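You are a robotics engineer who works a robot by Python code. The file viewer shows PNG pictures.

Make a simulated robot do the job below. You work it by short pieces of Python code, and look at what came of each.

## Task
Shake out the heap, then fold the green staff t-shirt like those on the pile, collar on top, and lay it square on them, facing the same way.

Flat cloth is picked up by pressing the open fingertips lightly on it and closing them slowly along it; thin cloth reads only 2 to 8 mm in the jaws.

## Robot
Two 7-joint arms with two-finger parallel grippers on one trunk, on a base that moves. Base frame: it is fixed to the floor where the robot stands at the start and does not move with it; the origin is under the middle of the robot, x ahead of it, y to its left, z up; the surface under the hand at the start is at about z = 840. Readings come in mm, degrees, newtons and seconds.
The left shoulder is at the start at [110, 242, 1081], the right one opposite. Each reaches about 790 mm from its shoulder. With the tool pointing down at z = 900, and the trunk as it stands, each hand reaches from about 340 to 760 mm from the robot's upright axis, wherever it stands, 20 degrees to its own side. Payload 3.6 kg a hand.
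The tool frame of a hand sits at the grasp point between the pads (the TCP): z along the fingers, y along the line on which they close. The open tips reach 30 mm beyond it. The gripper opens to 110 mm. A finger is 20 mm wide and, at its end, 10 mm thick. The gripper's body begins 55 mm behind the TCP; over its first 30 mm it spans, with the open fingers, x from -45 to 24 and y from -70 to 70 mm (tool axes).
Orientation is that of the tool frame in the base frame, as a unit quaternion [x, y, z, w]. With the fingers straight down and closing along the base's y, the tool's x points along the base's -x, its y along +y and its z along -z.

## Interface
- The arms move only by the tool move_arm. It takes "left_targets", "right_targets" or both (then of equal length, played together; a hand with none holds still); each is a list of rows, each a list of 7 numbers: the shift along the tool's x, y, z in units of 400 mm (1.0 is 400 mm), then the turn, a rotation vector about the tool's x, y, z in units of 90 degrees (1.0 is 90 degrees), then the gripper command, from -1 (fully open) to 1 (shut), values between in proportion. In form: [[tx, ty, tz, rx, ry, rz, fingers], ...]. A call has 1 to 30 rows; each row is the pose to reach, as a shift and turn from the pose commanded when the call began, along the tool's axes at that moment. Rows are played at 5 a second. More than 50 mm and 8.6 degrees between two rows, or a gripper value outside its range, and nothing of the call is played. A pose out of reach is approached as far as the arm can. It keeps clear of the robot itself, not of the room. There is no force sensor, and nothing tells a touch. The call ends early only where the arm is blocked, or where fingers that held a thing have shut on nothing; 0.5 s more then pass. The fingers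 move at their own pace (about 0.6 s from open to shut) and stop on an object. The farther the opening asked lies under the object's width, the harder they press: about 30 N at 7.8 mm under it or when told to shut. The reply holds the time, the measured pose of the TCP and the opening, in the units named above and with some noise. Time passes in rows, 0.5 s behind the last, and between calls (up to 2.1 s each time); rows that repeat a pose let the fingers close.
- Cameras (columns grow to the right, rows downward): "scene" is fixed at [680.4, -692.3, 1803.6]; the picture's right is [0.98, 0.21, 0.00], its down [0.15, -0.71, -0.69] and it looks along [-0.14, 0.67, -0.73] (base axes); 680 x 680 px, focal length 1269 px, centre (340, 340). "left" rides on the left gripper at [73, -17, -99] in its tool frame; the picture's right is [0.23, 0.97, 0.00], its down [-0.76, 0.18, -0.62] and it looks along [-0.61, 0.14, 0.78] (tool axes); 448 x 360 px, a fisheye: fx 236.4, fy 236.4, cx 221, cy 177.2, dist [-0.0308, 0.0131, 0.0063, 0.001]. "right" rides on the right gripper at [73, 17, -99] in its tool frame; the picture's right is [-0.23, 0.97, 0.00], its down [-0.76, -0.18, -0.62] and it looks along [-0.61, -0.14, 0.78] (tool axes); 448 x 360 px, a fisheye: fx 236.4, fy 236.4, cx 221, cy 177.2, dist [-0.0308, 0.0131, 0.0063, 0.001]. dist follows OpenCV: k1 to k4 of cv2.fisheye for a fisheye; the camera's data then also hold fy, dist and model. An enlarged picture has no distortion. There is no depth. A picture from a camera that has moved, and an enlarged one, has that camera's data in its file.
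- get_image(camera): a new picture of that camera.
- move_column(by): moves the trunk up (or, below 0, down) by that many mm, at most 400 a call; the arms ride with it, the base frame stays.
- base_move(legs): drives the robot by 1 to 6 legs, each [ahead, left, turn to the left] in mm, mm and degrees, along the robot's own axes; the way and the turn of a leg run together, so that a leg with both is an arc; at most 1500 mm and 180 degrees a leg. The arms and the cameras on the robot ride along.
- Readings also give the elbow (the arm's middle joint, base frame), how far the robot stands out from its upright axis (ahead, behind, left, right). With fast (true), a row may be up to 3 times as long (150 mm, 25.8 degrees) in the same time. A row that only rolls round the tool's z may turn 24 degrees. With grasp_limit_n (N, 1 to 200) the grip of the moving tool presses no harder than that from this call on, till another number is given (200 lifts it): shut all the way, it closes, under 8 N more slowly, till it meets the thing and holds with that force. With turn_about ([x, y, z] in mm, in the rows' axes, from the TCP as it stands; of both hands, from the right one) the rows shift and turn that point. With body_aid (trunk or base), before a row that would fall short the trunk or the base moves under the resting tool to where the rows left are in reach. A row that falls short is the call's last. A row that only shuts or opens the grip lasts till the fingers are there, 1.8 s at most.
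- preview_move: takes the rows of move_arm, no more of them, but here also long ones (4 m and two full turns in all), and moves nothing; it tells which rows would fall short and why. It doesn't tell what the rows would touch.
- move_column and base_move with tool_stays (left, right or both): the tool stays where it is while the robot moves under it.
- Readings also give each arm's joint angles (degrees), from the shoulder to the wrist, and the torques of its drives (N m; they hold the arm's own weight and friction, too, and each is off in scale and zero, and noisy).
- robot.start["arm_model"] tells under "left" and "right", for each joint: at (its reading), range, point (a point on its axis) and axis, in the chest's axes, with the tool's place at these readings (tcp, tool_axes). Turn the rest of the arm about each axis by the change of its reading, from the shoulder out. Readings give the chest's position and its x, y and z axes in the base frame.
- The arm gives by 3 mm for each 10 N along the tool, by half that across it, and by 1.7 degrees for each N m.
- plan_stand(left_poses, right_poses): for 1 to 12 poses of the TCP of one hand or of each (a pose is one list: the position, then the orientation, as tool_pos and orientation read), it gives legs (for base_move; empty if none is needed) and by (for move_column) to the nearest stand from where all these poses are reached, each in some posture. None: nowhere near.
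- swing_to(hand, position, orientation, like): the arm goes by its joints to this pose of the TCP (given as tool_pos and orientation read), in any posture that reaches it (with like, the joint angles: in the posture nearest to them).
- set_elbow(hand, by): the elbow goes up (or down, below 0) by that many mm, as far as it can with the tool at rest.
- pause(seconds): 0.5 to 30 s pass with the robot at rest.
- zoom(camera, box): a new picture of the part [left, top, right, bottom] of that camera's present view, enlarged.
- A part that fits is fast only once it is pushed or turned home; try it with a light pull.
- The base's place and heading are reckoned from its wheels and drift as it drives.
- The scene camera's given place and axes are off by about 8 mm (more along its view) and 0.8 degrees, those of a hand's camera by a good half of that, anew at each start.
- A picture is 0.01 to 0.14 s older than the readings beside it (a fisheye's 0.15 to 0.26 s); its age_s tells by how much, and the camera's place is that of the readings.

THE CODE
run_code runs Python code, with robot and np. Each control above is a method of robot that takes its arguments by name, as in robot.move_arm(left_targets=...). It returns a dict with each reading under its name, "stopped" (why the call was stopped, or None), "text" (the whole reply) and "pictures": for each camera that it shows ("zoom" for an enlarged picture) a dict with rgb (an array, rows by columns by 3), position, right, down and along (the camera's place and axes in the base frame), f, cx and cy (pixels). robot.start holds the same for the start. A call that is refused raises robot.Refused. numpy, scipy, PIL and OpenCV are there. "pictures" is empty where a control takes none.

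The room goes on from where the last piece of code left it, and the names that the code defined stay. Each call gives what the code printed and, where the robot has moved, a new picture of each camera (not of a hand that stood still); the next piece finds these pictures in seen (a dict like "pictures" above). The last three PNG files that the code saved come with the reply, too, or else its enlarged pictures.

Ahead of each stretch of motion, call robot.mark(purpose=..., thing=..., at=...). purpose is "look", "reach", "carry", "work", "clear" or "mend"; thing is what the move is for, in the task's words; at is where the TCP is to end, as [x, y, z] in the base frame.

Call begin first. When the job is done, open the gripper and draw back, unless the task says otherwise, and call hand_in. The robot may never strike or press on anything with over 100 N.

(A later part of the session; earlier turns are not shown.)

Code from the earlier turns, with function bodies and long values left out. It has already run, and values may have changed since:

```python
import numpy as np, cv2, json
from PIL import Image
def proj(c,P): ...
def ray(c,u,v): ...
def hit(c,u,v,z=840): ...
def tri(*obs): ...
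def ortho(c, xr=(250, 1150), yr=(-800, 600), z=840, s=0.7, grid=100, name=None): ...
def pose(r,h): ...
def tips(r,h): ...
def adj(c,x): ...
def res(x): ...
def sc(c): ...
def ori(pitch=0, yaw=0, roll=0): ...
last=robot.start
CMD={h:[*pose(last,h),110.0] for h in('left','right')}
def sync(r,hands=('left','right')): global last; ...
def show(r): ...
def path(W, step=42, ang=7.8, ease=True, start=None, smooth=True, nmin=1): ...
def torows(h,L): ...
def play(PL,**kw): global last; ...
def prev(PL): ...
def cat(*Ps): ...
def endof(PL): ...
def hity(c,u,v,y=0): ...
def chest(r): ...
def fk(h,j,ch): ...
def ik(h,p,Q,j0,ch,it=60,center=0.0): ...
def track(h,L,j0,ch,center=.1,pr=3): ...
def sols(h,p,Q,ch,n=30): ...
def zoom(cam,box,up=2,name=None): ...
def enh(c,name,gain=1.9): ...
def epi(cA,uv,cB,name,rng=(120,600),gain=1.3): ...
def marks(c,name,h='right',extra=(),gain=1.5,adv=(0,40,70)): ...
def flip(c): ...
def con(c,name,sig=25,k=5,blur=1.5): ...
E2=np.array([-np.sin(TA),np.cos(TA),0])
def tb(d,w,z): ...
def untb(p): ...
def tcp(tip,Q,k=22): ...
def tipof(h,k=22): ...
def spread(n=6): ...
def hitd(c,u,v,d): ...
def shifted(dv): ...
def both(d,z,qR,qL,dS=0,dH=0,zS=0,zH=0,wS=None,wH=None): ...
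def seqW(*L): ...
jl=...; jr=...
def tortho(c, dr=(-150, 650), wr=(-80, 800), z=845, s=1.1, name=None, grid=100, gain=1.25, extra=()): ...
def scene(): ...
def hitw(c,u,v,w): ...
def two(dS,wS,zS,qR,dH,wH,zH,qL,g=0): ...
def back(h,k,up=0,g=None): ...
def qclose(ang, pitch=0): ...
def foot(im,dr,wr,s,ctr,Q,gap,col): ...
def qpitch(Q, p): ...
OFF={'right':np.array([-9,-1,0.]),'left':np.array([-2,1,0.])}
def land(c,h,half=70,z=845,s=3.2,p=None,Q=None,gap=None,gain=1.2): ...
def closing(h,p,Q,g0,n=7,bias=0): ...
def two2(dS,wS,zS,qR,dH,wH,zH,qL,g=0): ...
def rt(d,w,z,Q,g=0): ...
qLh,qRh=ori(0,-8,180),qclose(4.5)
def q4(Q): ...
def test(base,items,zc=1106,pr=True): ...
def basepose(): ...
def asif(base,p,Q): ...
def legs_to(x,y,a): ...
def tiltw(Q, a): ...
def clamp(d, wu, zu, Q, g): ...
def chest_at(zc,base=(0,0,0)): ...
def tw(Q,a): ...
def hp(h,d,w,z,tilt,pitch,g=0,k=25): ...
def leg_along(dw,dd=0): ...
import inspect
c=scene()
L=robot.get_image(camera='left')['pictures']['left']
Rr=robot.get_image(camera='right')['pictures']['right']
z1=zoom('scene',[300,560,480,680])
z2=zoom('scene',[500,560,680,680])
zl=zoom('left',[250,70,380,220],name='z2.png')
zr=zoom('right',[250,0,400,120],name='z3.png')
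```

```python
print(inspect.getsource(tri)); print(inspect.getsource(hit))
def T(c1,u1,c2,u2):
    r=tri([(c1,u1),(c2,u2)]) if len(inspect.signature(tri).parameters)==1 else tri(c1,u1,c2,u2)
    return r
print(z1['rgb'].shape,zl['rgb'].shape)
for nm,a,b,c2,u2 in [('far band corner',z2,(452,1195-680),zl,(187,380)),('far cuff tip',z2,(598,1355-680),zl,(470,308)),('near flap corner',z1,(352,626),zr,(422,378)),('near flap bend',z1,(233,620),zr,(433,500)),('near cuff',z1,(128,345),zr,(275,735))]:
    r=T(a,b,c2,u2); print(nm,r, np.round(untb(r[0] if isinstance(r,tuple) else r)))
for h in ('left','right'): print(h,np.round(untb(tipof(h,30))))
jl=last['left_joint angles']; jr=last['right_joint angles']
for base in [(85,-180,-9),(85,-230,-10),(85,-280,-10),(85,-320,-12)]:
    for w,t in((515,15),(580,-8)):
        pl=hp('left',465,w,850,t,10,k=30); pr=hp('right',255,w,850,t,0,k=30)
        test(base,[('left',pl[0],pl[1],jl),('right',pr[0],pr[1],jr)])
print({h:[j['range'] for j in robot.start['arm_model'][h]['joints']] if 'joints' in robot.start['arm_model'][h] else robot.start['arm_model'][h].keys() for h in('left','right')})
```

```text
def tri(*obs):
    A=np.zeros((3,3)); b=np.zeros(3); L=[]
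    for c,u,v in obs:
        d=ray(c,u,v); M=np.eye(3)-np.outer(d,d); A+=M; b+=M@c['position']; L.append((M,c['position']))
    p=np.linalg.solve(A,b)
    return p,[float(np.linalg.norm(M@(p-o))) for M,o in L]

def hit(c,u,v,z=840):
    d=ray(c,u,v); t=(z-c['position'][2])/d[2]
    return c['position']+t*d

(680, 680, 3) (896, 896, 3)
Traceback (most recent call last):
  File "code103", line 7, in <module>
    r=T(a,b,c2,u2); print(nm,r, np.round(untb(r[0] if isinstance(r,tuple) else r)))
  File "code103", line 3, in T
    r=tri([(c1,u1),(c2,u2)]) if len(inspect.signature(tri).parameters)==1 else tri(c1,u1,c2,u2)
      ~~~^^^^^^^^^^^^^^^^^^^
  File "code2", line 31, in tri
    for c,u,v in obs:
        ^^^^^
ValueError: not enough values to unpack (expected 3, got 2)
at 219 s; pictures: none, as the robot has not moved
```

```python
for nm,a,b,c2,u2 in [('far band corner',z2,(452,1195-680),zl,(187,380)),('far cuff tip',z2,(598,1355-680),zl,(470,308)),('near flap corner',z1,(352,626),zr,(422,378)),('near flap bend',z1,(233,620),zr,(433,500)),('near cuff',z1,(128,345),zr,(275,735))]:
    r=tri((a,*b),(c2,*u2)); print(nm,np.round(r[1],1), np.round(untb(r[0])))
for h in ('left','right'): print(h,np.round(untb(tipof(h,30))))
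jl=last['left_joint angles']; jr=last['right_joint angles']
for base in [(85,-180,-9),(85,-230,-10),(85,-280,-10),(85,-320,-12)]:
    for w,t in((515,15),(580,-8)):
        pl=hp('left',465,w,850,t,10,k=30); pr=hp('right',255,w,850,t,0,k=30)
        test(base,[('left',pl[0],pl[1],jl),('right',pr[0],pr[1],jr)])
print(str(robot.start['arm_model']['right'])[:1500])
```

```text
far band corner [2.3 2.3] [467. 530. 876.]
far cuff tip [4.3 4.3] [496. 573. 900.]
near flap corner [2.4 2.4] [295. 600. 865.]
near flap bend [2.1 2.1] [270. 605. 863.]
near cuff [2. 2.] [236. 565. 898.]
left [463. 470. 980.]
right [245. 489. 980.]
(85, -180, -9) 1106 l [76, 15, -37, 60, 90, -116, -116] e0/0 el[513, 62, 984] | r [95, -23, -85, 52, -151, 130, 29] e12/4 el[440, -330, 1063]
(85, -180, -9) 1106 l [88, -2, -54, 40, 79, -119, -106] e0/0 el[517, -41, 1035] | r [107, 3, -101, 86, -109, 85, 56] e0/0 el[458, -473, 1116]
(85, -230, -10) 1106 l [73, 22, -32, 65, 93, -121, -117] e0/0 el[507, 44, 973] | r [96, -23, -89, 55, -139, 118, 43] e45/11 el[438, -387, 1069]
(85, -230, -10) 1106 l [83, 9, -52, 56, 84, -127, -100] e0/0 el[525, -37, 1010] | r [106, -7, -100, 76, -108, 86, 55] e0/0 el[456, -473, 1112]
(85, -280, -10) 1106 l [71, 27, -28, 67, 95, -123, -120] e0/0 el[499, 21, 970] | r [95, -23, -85, 51, -138, 114, 54] e88/24 el[438, -437, 1064]
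(85, -280, -10) 1106 l [80, 16, -50, 64, 88, -130, -100] e0/0 el[522, -44, 999] | r [105, -17, -100, 65, -108, 88, 53] e0/0 el[449, -471, 1107]
(85, -320, -12) 1106 l [67, 33, -23, 69, 98, -126, -122] e0/0 el[495, 2, 965] | r [94, -23, -83, 52, -138, 108, 63] e129/33 el[432, -489, 1063]
(85, -320, -12) 1106 l [76, 25, -46, 71, 90, -133, -100] e0/0 el[521, -51, 986] | r [93, -23, -83, 56, -133, 100, 48] e19/5 el[431, -489, 1056]
{'at': [150.01, 34.75, -90.6, 105.83, -93.55, 130.08, -150.76], 'range': [[-66.0, 170.0], [-23.0, 147.0], [-147.0, 147.0], [2.0, 144.0], [-164.0, 164.0], [-164.0, 164.0], [-172.0, 172.0]], 'point': [[19.3, -173.7, 0.1], [19.3, -241.7, 0.1], [57.7, -295.1, 66.8], [155.9, -395.6, 236.5], [185.4, -317.9, 285.8], [218.8, -132.6, 339.8], [232.7, -133.1, 286.6]], 'axis': [[0.0, -1.0, 0.0], [0.8664, 0.0, -0.4994], [0.4103, -0.5699, 0.7119], [-0.8634, 0.0085, 0.5045], [0.1705, 0.946, 0.2758], [-0.2788, 0.7528, -0.5963], [0.2514, -0.0091, -0.9679]], 'slides': [False, False, False, False, False, False, False], 'tcp': [266.6, -134.3, 155.9], 'tool_axes': [[-0.9679, 0.0042, -0.2514], [0.0063, 1.0, -0.0077], [0.2514, -0.0091, -0.9679]]}
at 219 s; pictures: none, as the robot has not moved
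```

```python
zs=zoom('scene',[310,500,680,680]) 
cr2=zoom('right',[200,0,400,130]); cl2=zoom('left',[230,70,380,240])
rows=[]
for z in (860,875):
    rows.append(np.hstack([tortho(cc,(205,515),(500,660),z=z,s=2.2,grid=20,gain=g) for cc,g in((zs,1.4),(cr2,1.4),(cl2,1.3))]))
Image.fromarray(rows[0]).save('o1.png'); Image.fromarray(rows[1]).save('o2.png')
for cc in (zs,cr2,cl2): print(np.round(untb(cc['position'])))
```

```text
[ 391. 1088. 1800.]
[ 316.  538. 1102.]
[ 513.  469. 1120.]
at 219 s; pictures: o1.png, o2.png
```

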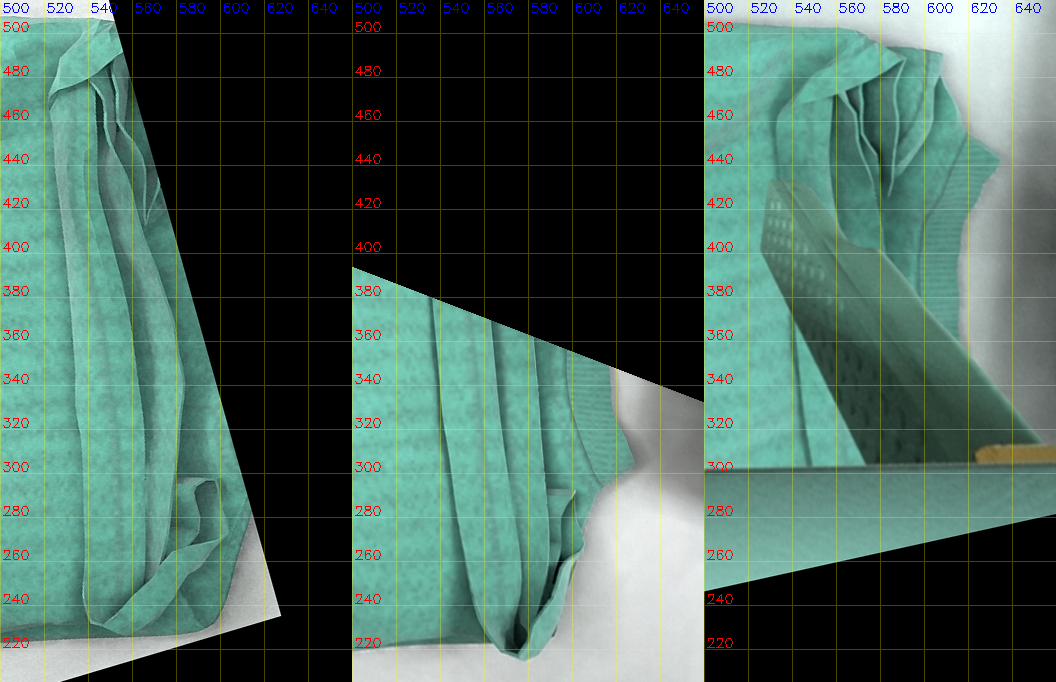

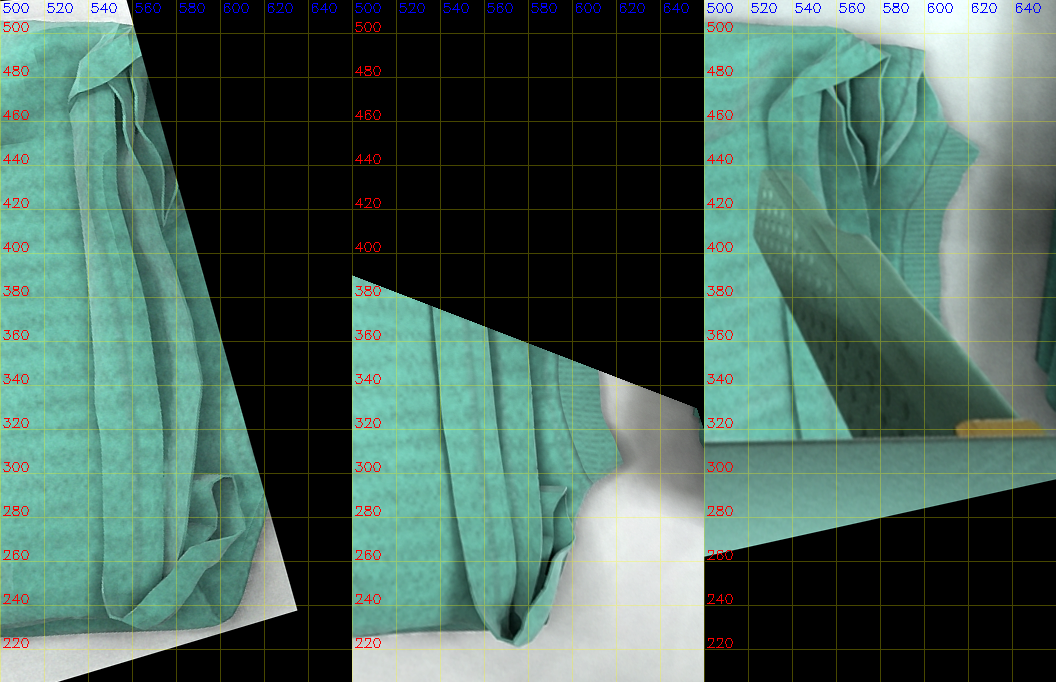

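```python
PIT={'left':8,'right':0}
def po(h,d,w,z,tilt,g,pitch=None):
    # pose from the outer finger: pad tip edge at (d,w); its lowest edge at z
    Q=qpitch(tw(qLh if h=='left' else qRh,tilt),PIT[h] if pitch is None else pitch)
    y=Q.apply([0,1,0]); y=y if -y@E2>0 else -y
    pe=tb(d,w,z+max(0,-y[2])*10)
    return (pe-y*g/2-Q.apply([0,0,30]),Q,g)
for base in [(85,-150,-9),(85,-180,-9),(85,-210,-9)]:
    for (wl,wr,z,t) in((505,525,862,-10),(625,608,840,-6),(625,608,840,-14)):
        pl=po('left',462,wl,z,t,70 if t>-14 else 20); pr=po('right',258,wr,z,t,66 if t>-14 else 20)
        test(base,[('left',pl[0],pl[1],jl),('right',pr[0],pr[1],jr)])
```

```text
(85, -150, -9) 1106 l [86, 9, -52, 52, 87, -131, -102] e0/0 el[526, 49, 1027] | r [108, -6, -98, 75, -107, 86, 54] e0/0 el[460, -393, 1120]
(85, -150, -9) 1106 l [97, -17, -57, 8, 76, -101, -123] e2/0 el[492, -87, 1086] | r [107, 6, -102, 86, -109, 87, 53] e0/0 el[456, -456, 1117]
(85, -150, -9) 1106 l [96, -21, -53, 9, 65, -105, -116] e21/4 el[481, -104, 1083] | r [104, 16, -99, 94, -109, 80, 54] e0/0 el[443, -509, 1102]
(85, -180, -9) 1106 l [85, 13, -51, 57, 90, -132, -101] e0/0 el[526, 46, 1021] | r [107, -12, -98, 69, -107, 87, 53] e0/0 el[457, -392, 1117]
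(85, -180, -9) 1106 l [89, -5, -53, 34, 79, -115, -110] e0/0 el[515, -55, 1043] | r [107, 1, -102, 82, -109, 87, 54] e0/0 el[459, -458, 1116]
(85, -180, -9) 1106 l [92, -16, -49, 19, 65, -113, -112] e11/2 el[496, -107, 1065] | r [104, 11, -99, 91, -109, 80, 56] e0/0 el[451, -512, 1101]
(85, -210, -9) 1106 l [83, 18, -50, 61, 91, -134, -102] e0/0 el[523, 40, 1016] | r [107, -18, -98, 61, -107, 88, 51] e0/0 el[451, -389, 1114]
(85, -210, -9) 1106 l [86, 1, -52, 44, 82, -121, -106] e0/0 el[520, -51, 1025] | r [107, -5, -101, 77, -109, 87, 54] e0/0 el[460, -459, 1113]
(85, -210, -9) 1106 l [91, -10, -58, 27, 76, -117, -109] e0/0 el[507, -110, 1054] | r [104, 6, -99, 87, -109, 80, 57] e0/0 el[457, -515, 1101]
at 219 s; pictures: none, as the robot has not moved
```

```python
robot.mark(purpose='reach',thing='hem edge of the green staff t-shirt',at=[float(v) for v in po('right',260,522,862,-10,66)[0]])
r=robot.base_move(legs=legs_to(85,-203,-9),tool_stays='both'); sync(r); print(r['stopped'],r['robot x, y, heading'],r['left_joint angles'],r['right_joint angles'],r['chest position'])
PL=path({'left':[po('left',460,498,900,-10,72),po('left',460,505,866,-10,72)],'right':[po('right',260,516,900,-10,66),po('right',260,522,865,-10,66)]})
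rr=prev(PL)
if 'every row' in rr['text']:
    r=play(PL); show(r)
    zs=zoom('scene',[310,500,680,680]); Image.fromarray(np.clip(zs['rgb']*1.3,0,255).astype(np.uint8)).save('z1.png')
```

```text
None [85.1, -205.2, -8.7] [92.0, 16.6, -43.2, 62.0, 109.0, -153.3, -88.4] [118.8, -13.5, -91.2, 67.5, -100.6, 95.1, 51.5] [168.4, -213.1, 1106.2]
4 rows: every row is in reach
t 223.3 stopped: None base [85.1, -205.2, -8.7] chest [168.2, -213.0, 1106.3] trunk [-219.0, 544.0] out [750.0, 310.0, 390.0, 310.0]
  left [782.3 -87.6 903.3] z [ 0.16  0.16 -0.97] y [-0.11 -0.98 -0.18] gap 72.0 j [83.7, 16.9, -50.8, 61.3, 92.5, -134.7, -100.2] el [523.9, 47.0, 1017.1]
  right [586.2 -96.2 901.4] z [ 0.02  0.18 -0.98] y [-0.14 -0.97 -0.18] gap 64.7 j [107.6, -15.7, -98.6, 63.6, -104.8, 87.0, 51.9] el [455.9, -388.0, 1120.1]
at 223 s; pictures: scene, right, left, z1.png
```

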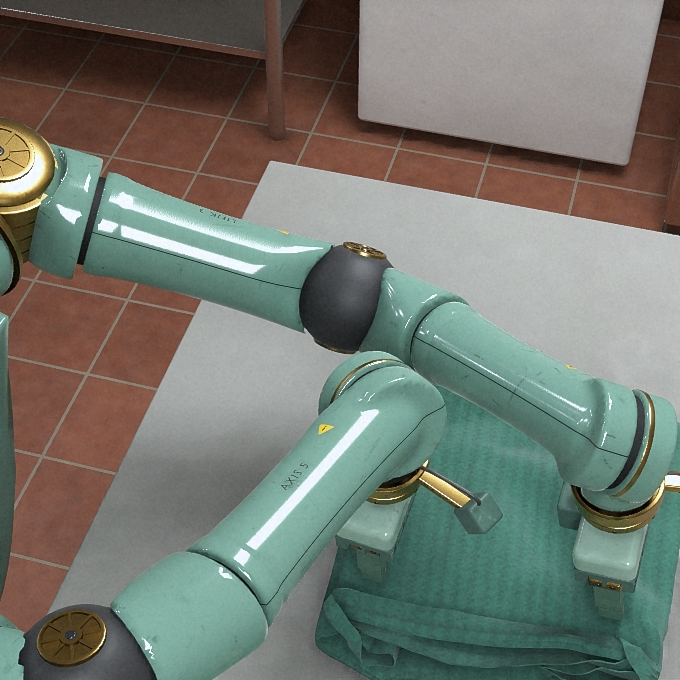

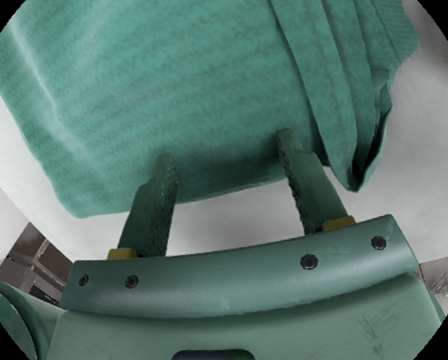

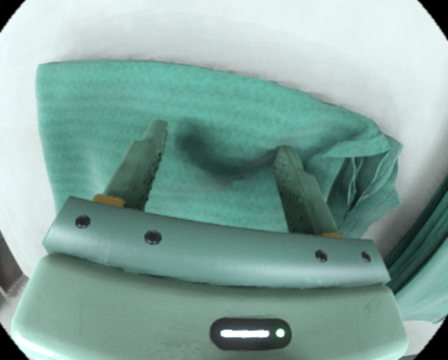

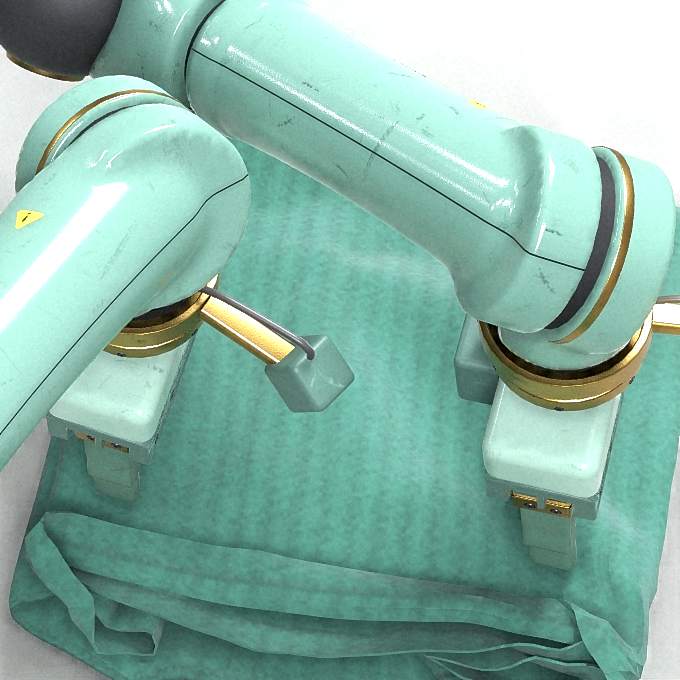

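```python
robot.mark(purpose='work',thing='hem of the green staff t-shirt (smooth it flat)',at=[float(v) for v in po('right',260,622,865,-10,66)[0]])
PL=path({'left':[po('left',460,w,z,-10,72) for w,z in((520,863),(548,868),(580,869),(630,866))],
         'right':[po('right',260,w,z,-10,66) for w,z in((538,863),(565,868),(595,869),(622,865))]},step=14)
rr=prev(PL)
def twocam(name='h0.png',up=2):
    L=robot.get_image(camera='left')['pictures']['left']; Rr=robot.get_image(camera='right')['pictures']['right']
    Image.fromarray(np.hstack([cv2.resize(x['rgb'],None,fx=up,fy=up,interpolation=cv2.INTER_CUBIC) for x in(L,Rr)])).save(name); return L,Rr
if 'every row' in rr['text']:
    r=play(PL); show(r)
    zs=zoom('scene',[310,500,680,680]); Image.fromarray(np.clip(zs['rgb']*1.3,0,255).astype(np.uint8)).save('z1.png')
    zl=zoom('left',[100,50,370,270],name='z2.png'); zr=zoom('right',[100,10,370,250],name='z3.png')
```

```text
11 rows: every row is in reach
t 226.0 stopped: None base [85.1, -205.2, -8.7] chest [168.3, -213.2, 1106.2] trunk [-219.0, 544.0] out [770.0, 310.0, 300.0, 300.0]
  left [ 775.2 -212.9  903.5] z [ 0.16  0.16 -0.97] y [-0.11 -0.98 -0.18] gap 72.0 j [90.5, -3.2, -54.4, 39.4, 83.9, -125.4, -102.5] el [519.9, -63.9, 1050.2]
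  right [ 579.7 -196.1  902. ] z [ 0.02  0.17 -0.99] y [-0.14 -0.98 -0.17] gap 64.7 j [109.1, 3.2, -99.5, 85.0, -106.1, 85.2, 55.0] el [460.0, -490.8, 1128.7]
at 226 s; pictures: scene, right, left, z1.png, z2.png, z3.png
```

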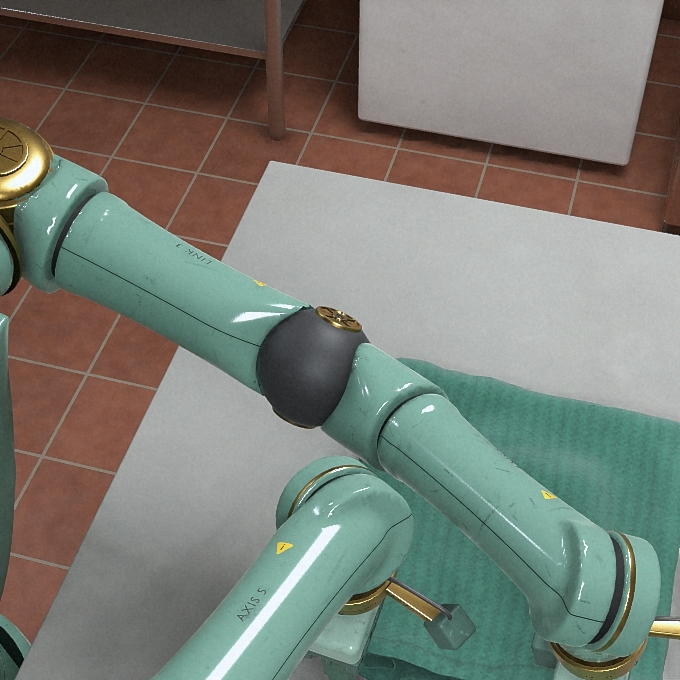

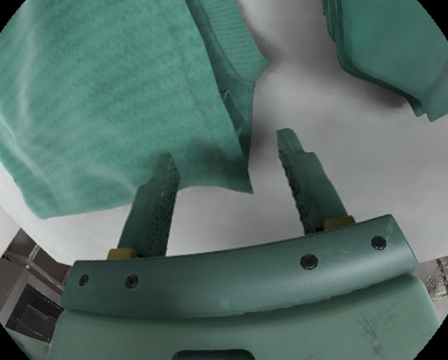

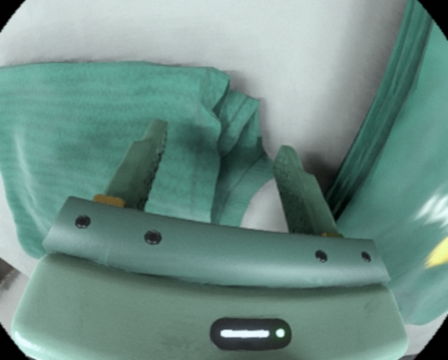

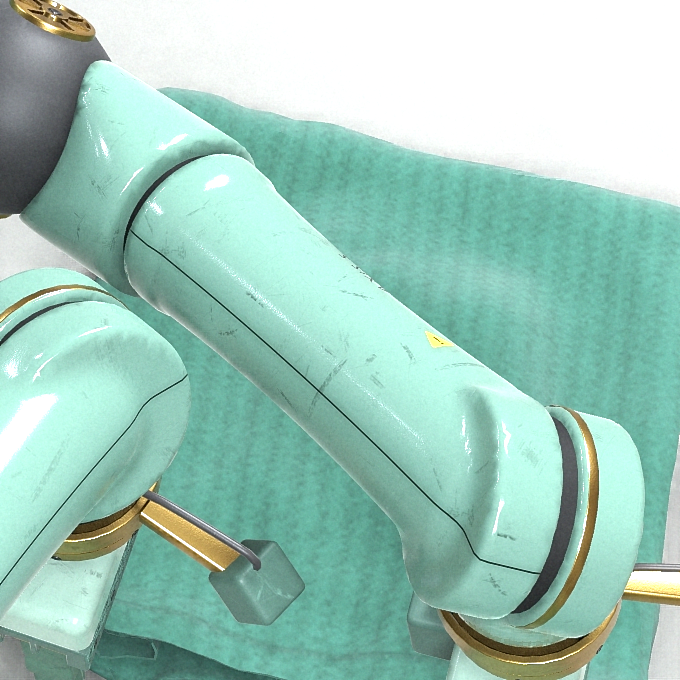

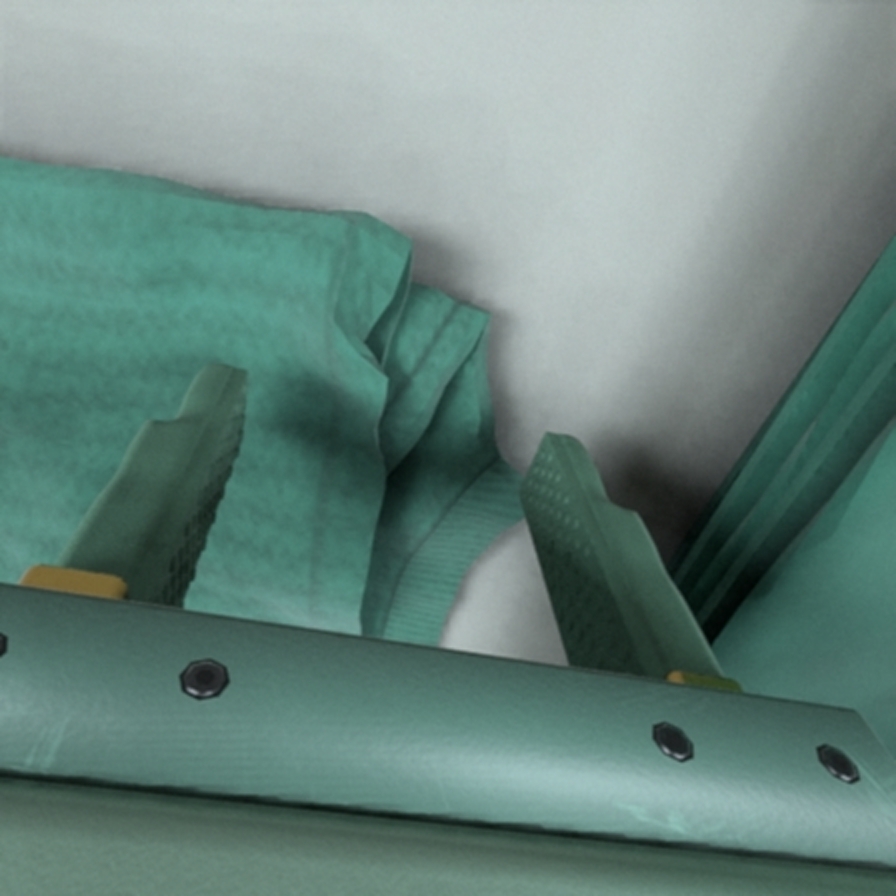

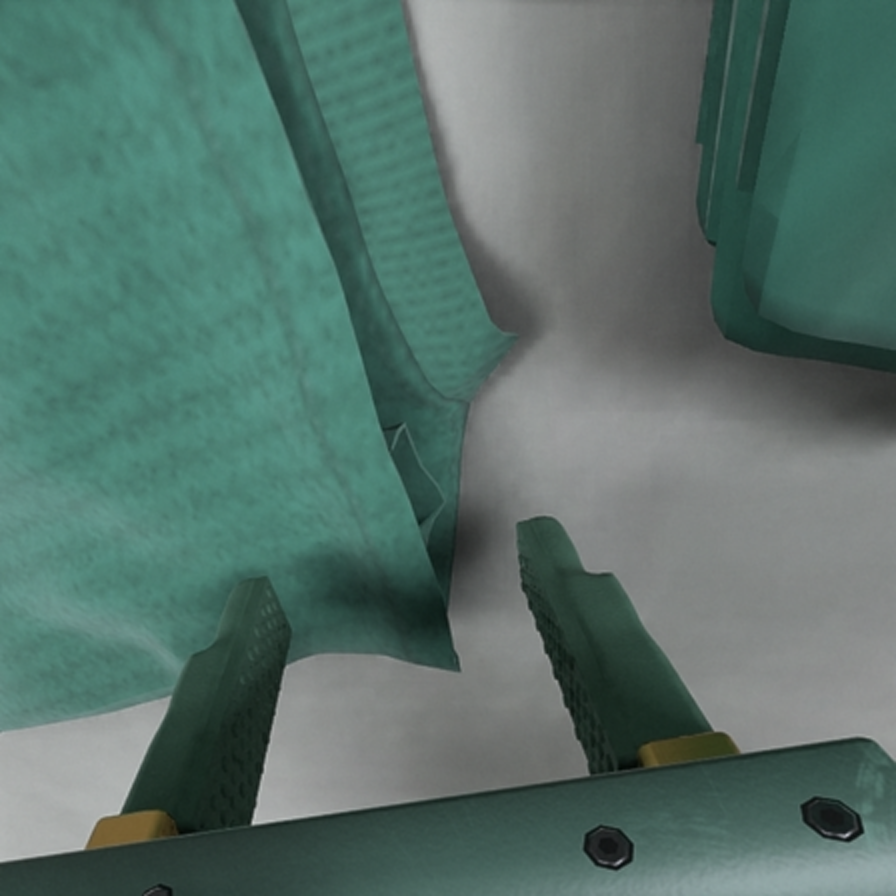

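```python
PLft=po('left',468,627,839.5,-6,76); PRgt=po('right',252,611,839.5,-6,64)
rows=[]
for z in (846,864):
    rows.append(np.hstack([land(zl,'left',half=70,z=z,s=3.4,p=PLft[0],Q=PLft[1],gap=76,gain=1.3),land(zr,'right',half=70,z=z,s=3.4,p=PRgt[0],Q=PRgt[1],gap=64,gain=1.5)]))
Image.fromarray(np.vstack(rows)).save('o1.png')
```

```text
at 226 s; pictures: o1.png
```

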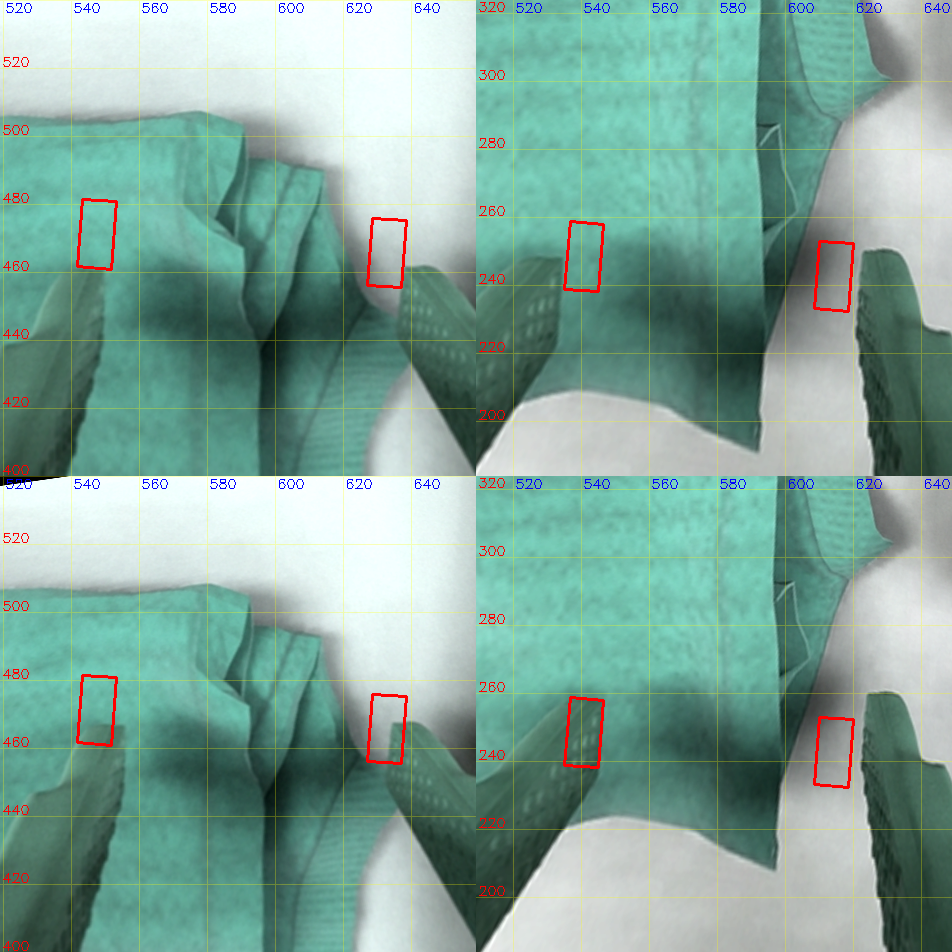

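```python
GL,GR=70,62
PLft=po('left',470,626,840.5,-7,GL); PRgt=po('right',261,613,840.5,-7.5,GR)
robot.mark(purpose='reach',thing='shoulders and hem of the folded green staff t-shirt',at=[float(v) for v in PRgt[0]])
PL=path({'left':[po('left',470,630,852,-8,GL),PLft],'right':[po('right',261,616,852,-8.5,GR),PRgt]},step=9)
rr=prev(PL)
def lag(r): return {h:np.round(pose(r,h)[0]-CMD[h][0],1).tolist()+[round(r[h+'_finger_gap'],1)] for h in('left','right')}
print('before',lag(last))
if 'every row' in rr['text']:
    r=play(PL); show(r); print(lag(r))
    zl=zoom('left',[100,50,370,270],name='z2.png'); zr=zoom('right',[100,10,370,250],name='z3.png')
```

```text
5 rows: every row is in reach
before {'left': [0.3, -0.2, -0.1, 72.0], 'right': [-0.6, -0.4, -0.0, 64.7]}
t 227.4 stopped: None base [85.1, -205.2, -8.7] chest [168.1, -213.3, 1106.3] trunk [-219.0, 544.0] out [780.0, 310.0, 300.0, 300.0]
  left [ 785.6 -208.5  876.5] z [ 0.16  0.12 -0.98] y [-0.12 -0.98 -0.14] gap 68.9 j [89.4, -3.2, -54.7, 34.8, 80.0, -116.0, -110.4] el [518.9, -63.9, 1044.0]
  right [ 581.7 -187.8  876.1] z [ 0.02  0.13 -0.99] y [-0.14 -0.98 -0.13] gap 61.6 j [107.2, -0.2, -101.8, 81.3, -107.2, 84.8, 54.9] el [462.0, -473.0, 1116.9]
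{'left': [0.1, -0.0, 0.6, 68.9], 'right': [-0.1, -0.6, 0.5, 61.6]}
at 227 s; pictures: scene, right, left, z2.png, z3.png
```

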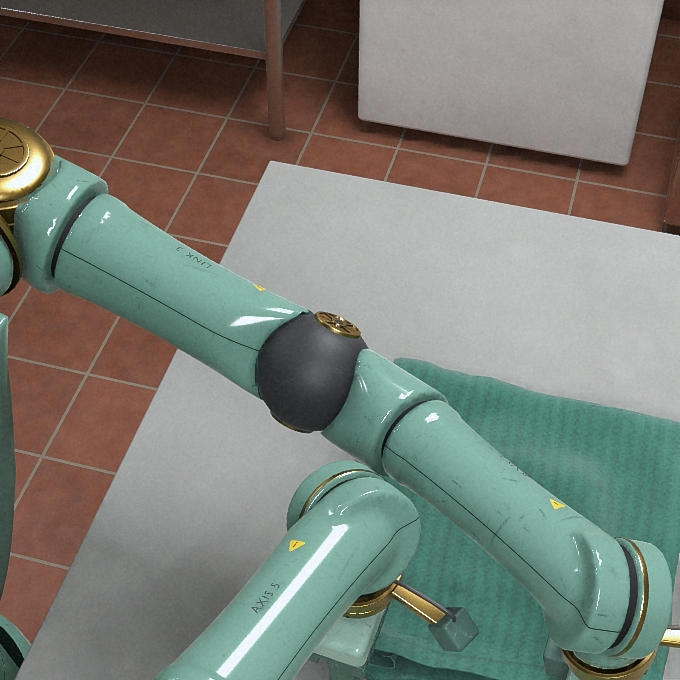

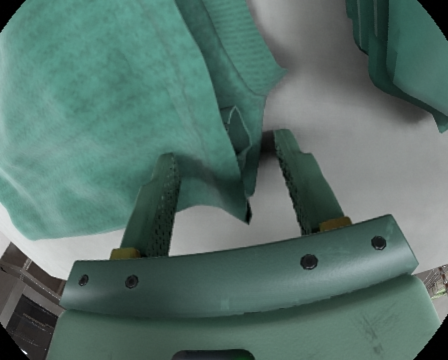

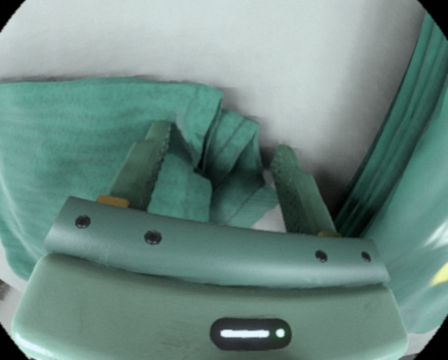

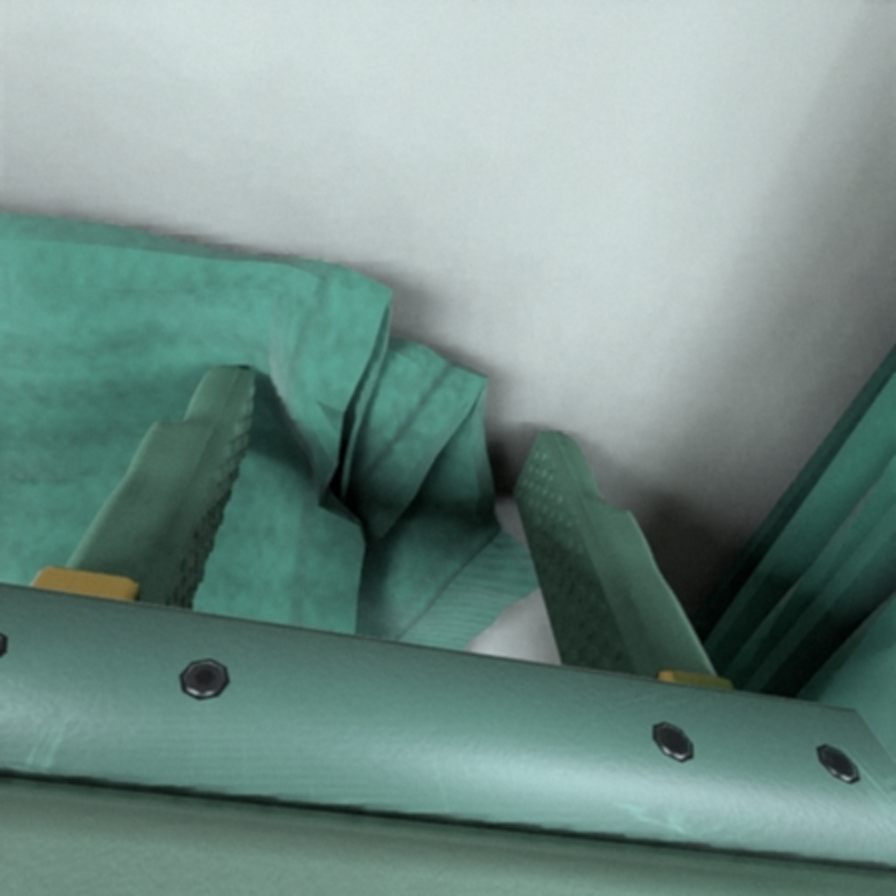

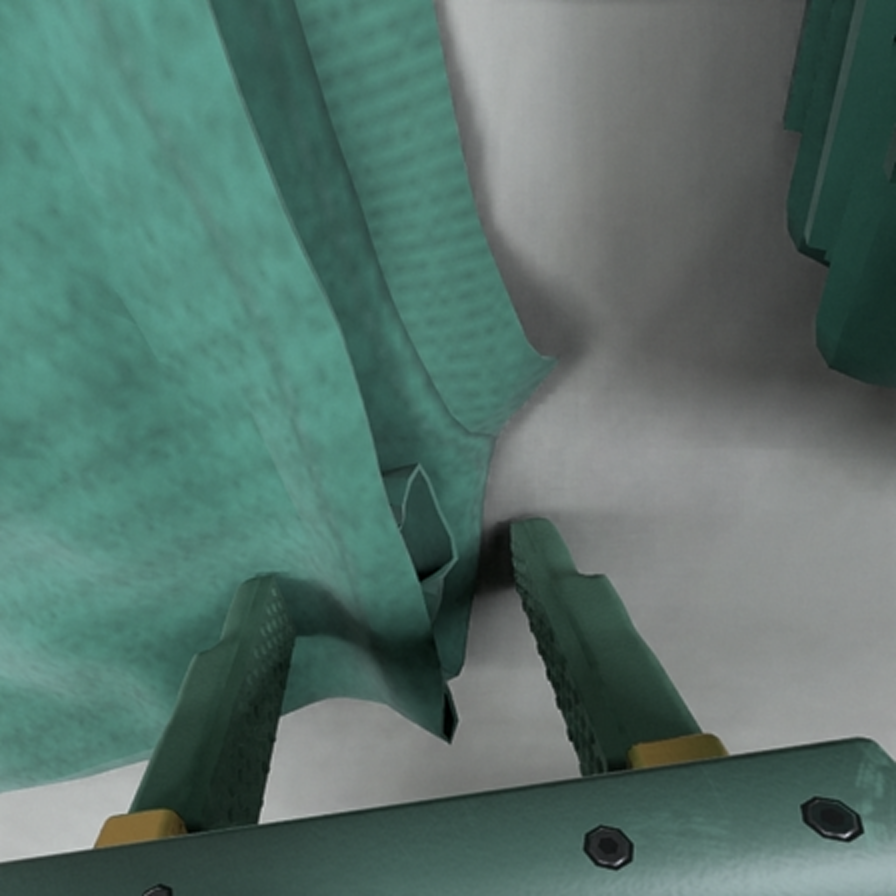

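```python
robot.mark(purpose='reach',thing='shoulders and hem of the folded green staff t-shirt',at=[float(v) for v in po('right',261,613,842,-12,8)[0]])
def cl_rows(h,d,w,G,t0):
    out=[po(h,d,w,839,t0,G)]
    for f,t,z in((.86,t0-1,839),(.72,t0-2,839),(.58,t0-3.5,839),(.44,-12,839.3),(.3,-12,840.5),(.18,-12,842)):
        out.append(po(h,d,w,z,t,G*f))
    p,Q,_=po(h,d,w,843,-12,9)
    return out+[(p,Q,0),(p,Q,0)]
PL={'left':cl_rows('left',470,626,GL-1,-7),'right':cl_rows('right',261,613,GR,-7.5)}
rr=prev(PL)
if 'every row' in rr['text']:
    r=play(PL); show(r); print(lag(r))
    zl=zoom('left',[100,50,370,270],name='z2.png'); zr=zoom('right',[100,10,370,250],name='z3.png')
```

```text
9 rows: left hand would fall short: row 6, 7, 8, 9 (row 6: the arm is stretched; short by 4.0 mm and 0.0 degrees; the last pose is in reach with the trunk moved by -150.0 mm; with body_aid the robot looks for a place from which the rows are in reach)
at 227 s; pictures: scene
```

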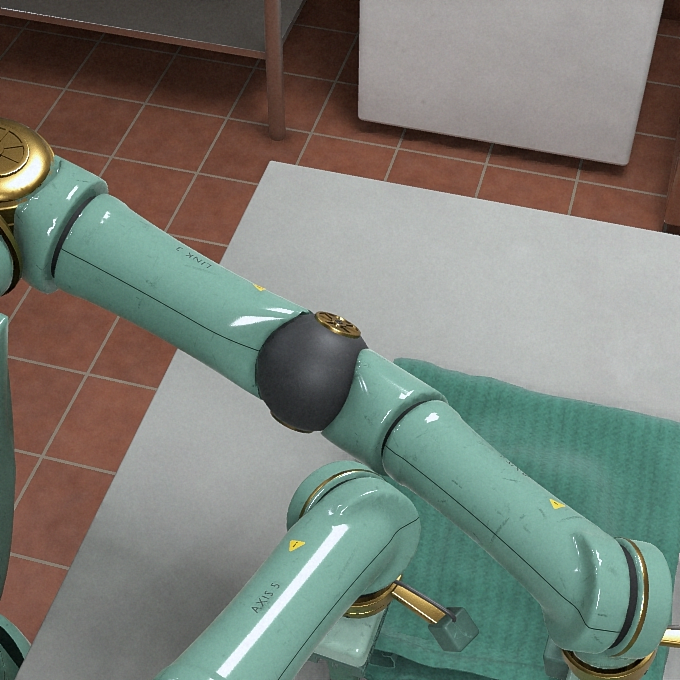

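```python
def cl_rows(h,d,w,G,t0,dw=17):
    out=[po(h,d,w,839,t0,G)]
    for i,(f,t,z) in enumerate(((.86,t0-.8,839),(.72,t0-1.6,839),(.58,t0-2.5,839),(.44,-10.5,839.3),(.3,-10.5,840.5),(.18,-10,842))):
        out.append(po(h,d,w-dw*(i+1)/6,z,t,G*f))
    p,Q,_=po(h,d,w-dw,843,-10,9)
    return out+[(p,Q,0),(p,Q,0)]
PL={'left':cl_rows('left',470,626,GL-1,-7),'right':cl_rows('right',261,613,GR,-7.5)}
rr=prev(PL)
if 'every row' in rr['text']:
    r=play(PL); show(r); print(lag(r))
    zl=zoom('left',[100,50,370,270],name='z2.png'); zr=zoom('right',[100,10,370,250],name='z3.png')
```

```text
9 rows: every row is in reach
t 229.9 stopped: None base [85.2, -205.2, -8.7] chest [167.6, -213.2, 1106.3] trunk [-219.0, 544.0] out [780.0, 310.0, 300.0, 300.0]
  left [ 782.6 -222.6  878. ] z [ 0.17  0.17 -0.97] y [-0.11 -0.97 -0.19] gap 7.8 j [91.9, -8.5, -56.5, 26.5, 77.1, -113.9, -112.0] el [511.2, -93.1, 1058.1]
  right [ 578.  -197.6  876.5] z [ 0.02  0.17 -0.98] y [-0.14 -0.97 -0.18] gap 4.5 j [106.4, 3.5, -100.9, 85.5, -107.9, 82.5, 56.5] el [460.7, -493.1, 1114.0]
{'left': [-0.0, 0.5, 3.2, 7.8], 'right': [-1.0, -0.0, 1.4, 4.5]}
at 230 s; pictures: scene, right, left, z2.png, z3.png
```

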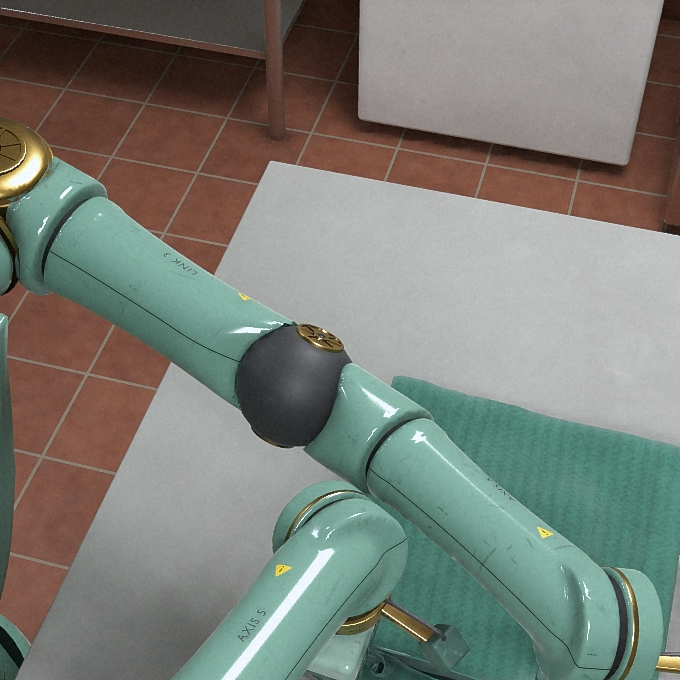

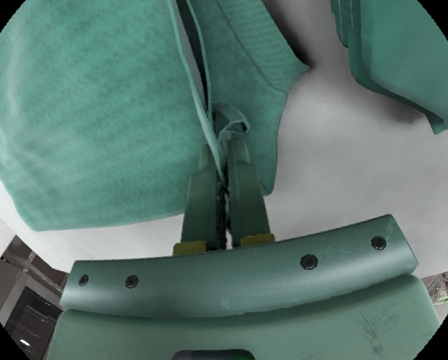

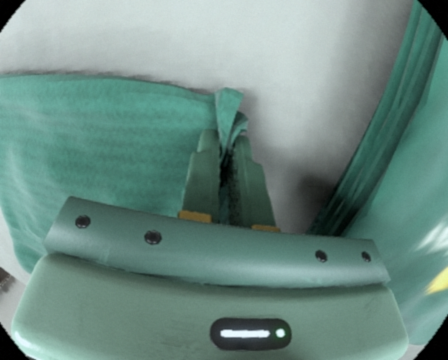

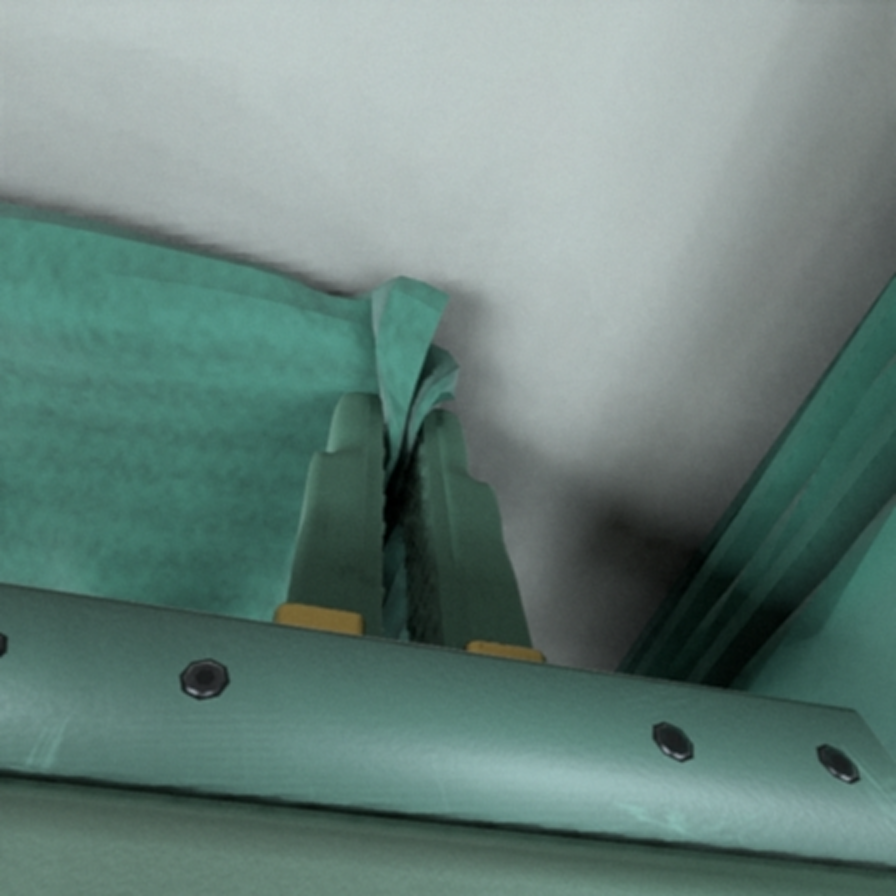

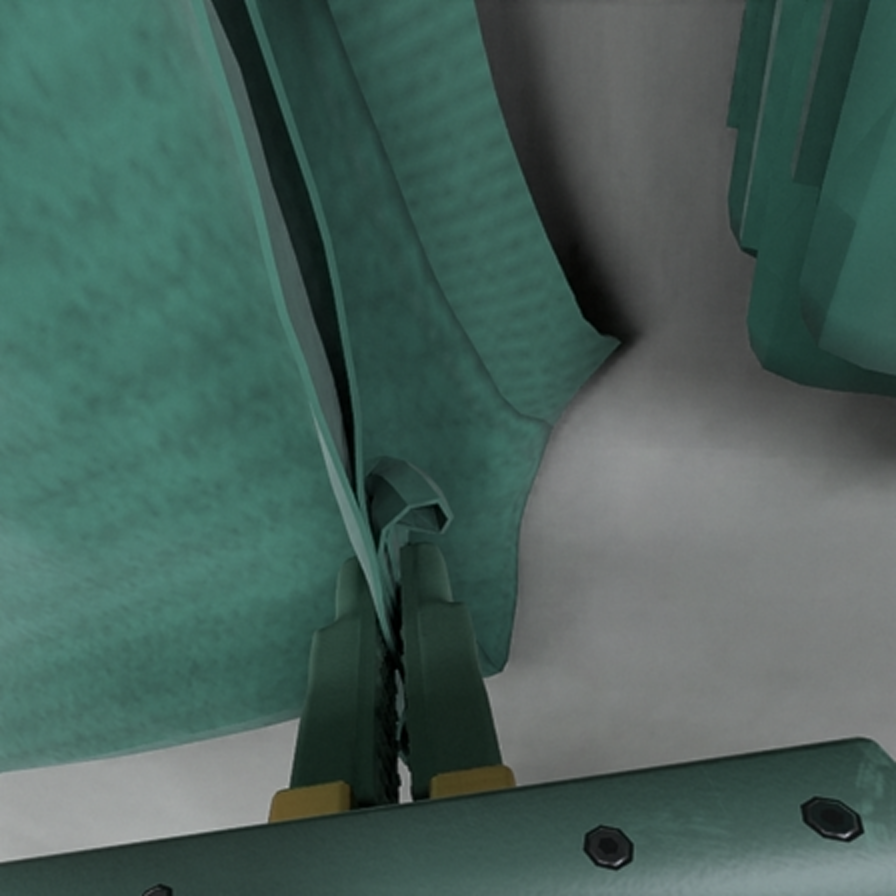

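```python
cr2=zoom('right',[120,0,360,240])
Image.fromarray(np.hstack([land(cr2,'right',half=80,z=z,s=3.4,gain=1.7) for z in(844,856)])).save('o1.png')
zs=zoom('scene',[330,580,480,680]); Image.fromarray(np.clip(zs['rgb']*1.4,0,255).astype(np.uint8)).save('z1.png')
zl=zoom('left',[180,60,290,200],name='z2.png')
print(np.round(untb(tipof('right',30))),np.round(untb(tipof('left',30))))
```

```text
[261. 592. 846.] [470. 605. 846.]
at 230 s; pictures: o1.png, z1.png, z2.png
```

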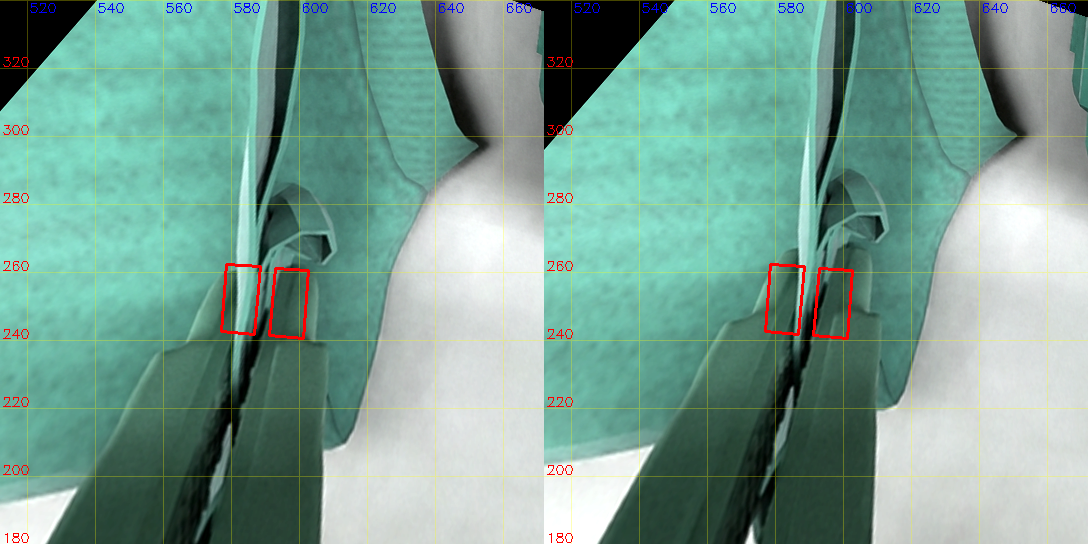

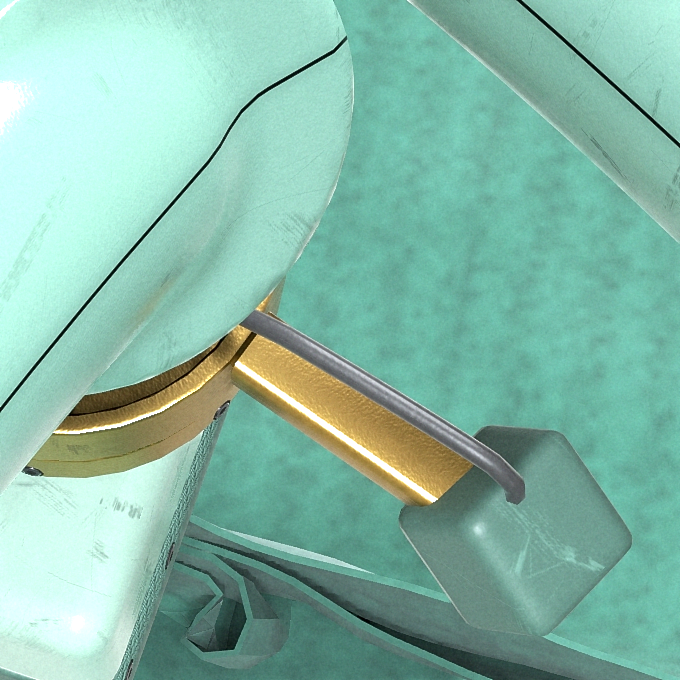

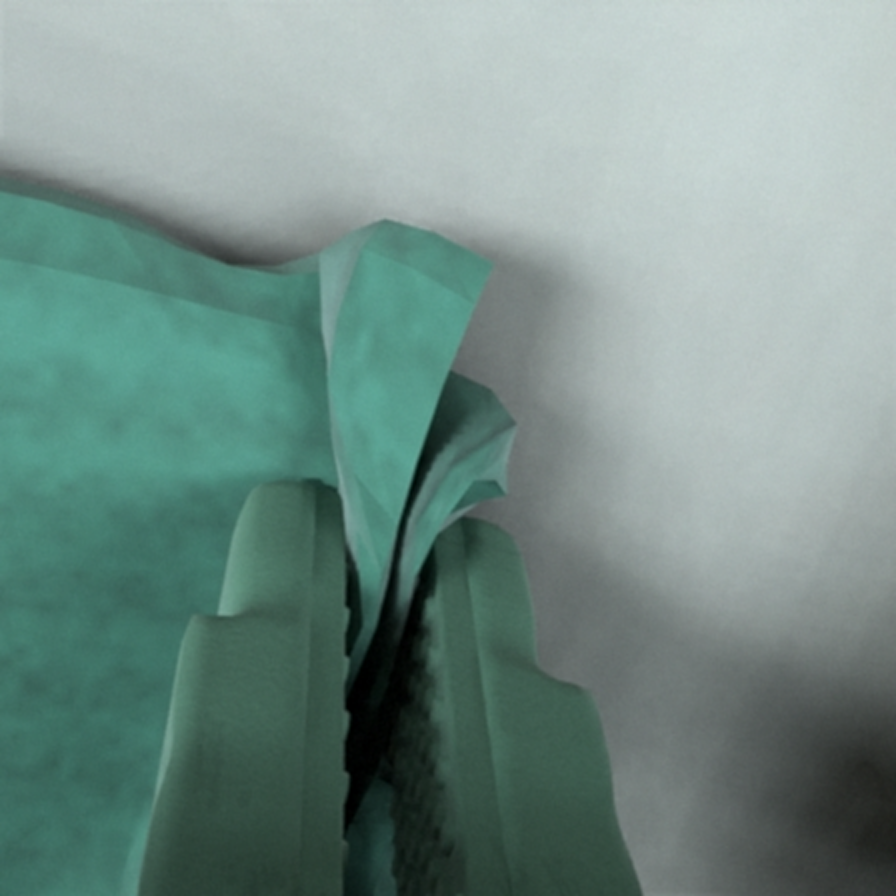

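```python
GR=62
PRgt=po('right',261,634,837.5,-12,GR)
robot.mark(purpose='mend',thing='near shoulder of the folded green staff t-shirt',at=[float(v) for v in PRgt[0]])
PL={'right':[po('right',261,603,850,-10,22),po('right',261,618,857,-11,44),po('right',261,636,856,-12,GR),po('right',261,636,846,-12,GR),PRgt]}
rr=prev(PL)
if 'every row' in rr['text']:
    r=play(PL); show(r); print(lag(r))
    zr=zoom('right',[100,10,370,250],name='z3.png')
```

```text
5 rows: every row is in reach
t 231.4 stopped: None base [85.1, -205.2, -8.7] chest [167.6, -213.4, 1106.3] trunk [-219.0, 544.0] out [780.0, 310.0, 300.0, 310.0]
  left [ 782.6 -223.1  877.9] z [ 0.17  0.17 -0.97] y [-0.11 -0.97 -0.19] gap 7.8 j [92.0, -8.8, -56.5, 26.1, 77.0, -113.7, -112.2] el [511.0, -94.0, 1058.1]
  right [ 578.8 -211.   876. ] z [ 0.03  0.2  -0.98] y [-0.14 -0.97 -0.21] gap 62.4 j [105.7, 6.8, -100.3, 88.1, -108.1, 80.9, 56.4] el [458.0, -511.0, 1109.9]
{'left': [-0.0, -0.0, 3.1, 7.8], 'right': [-1.4, -0.1, 0.6, 62.4]}
at 231 s; pictures: scene, right, z3.png
```

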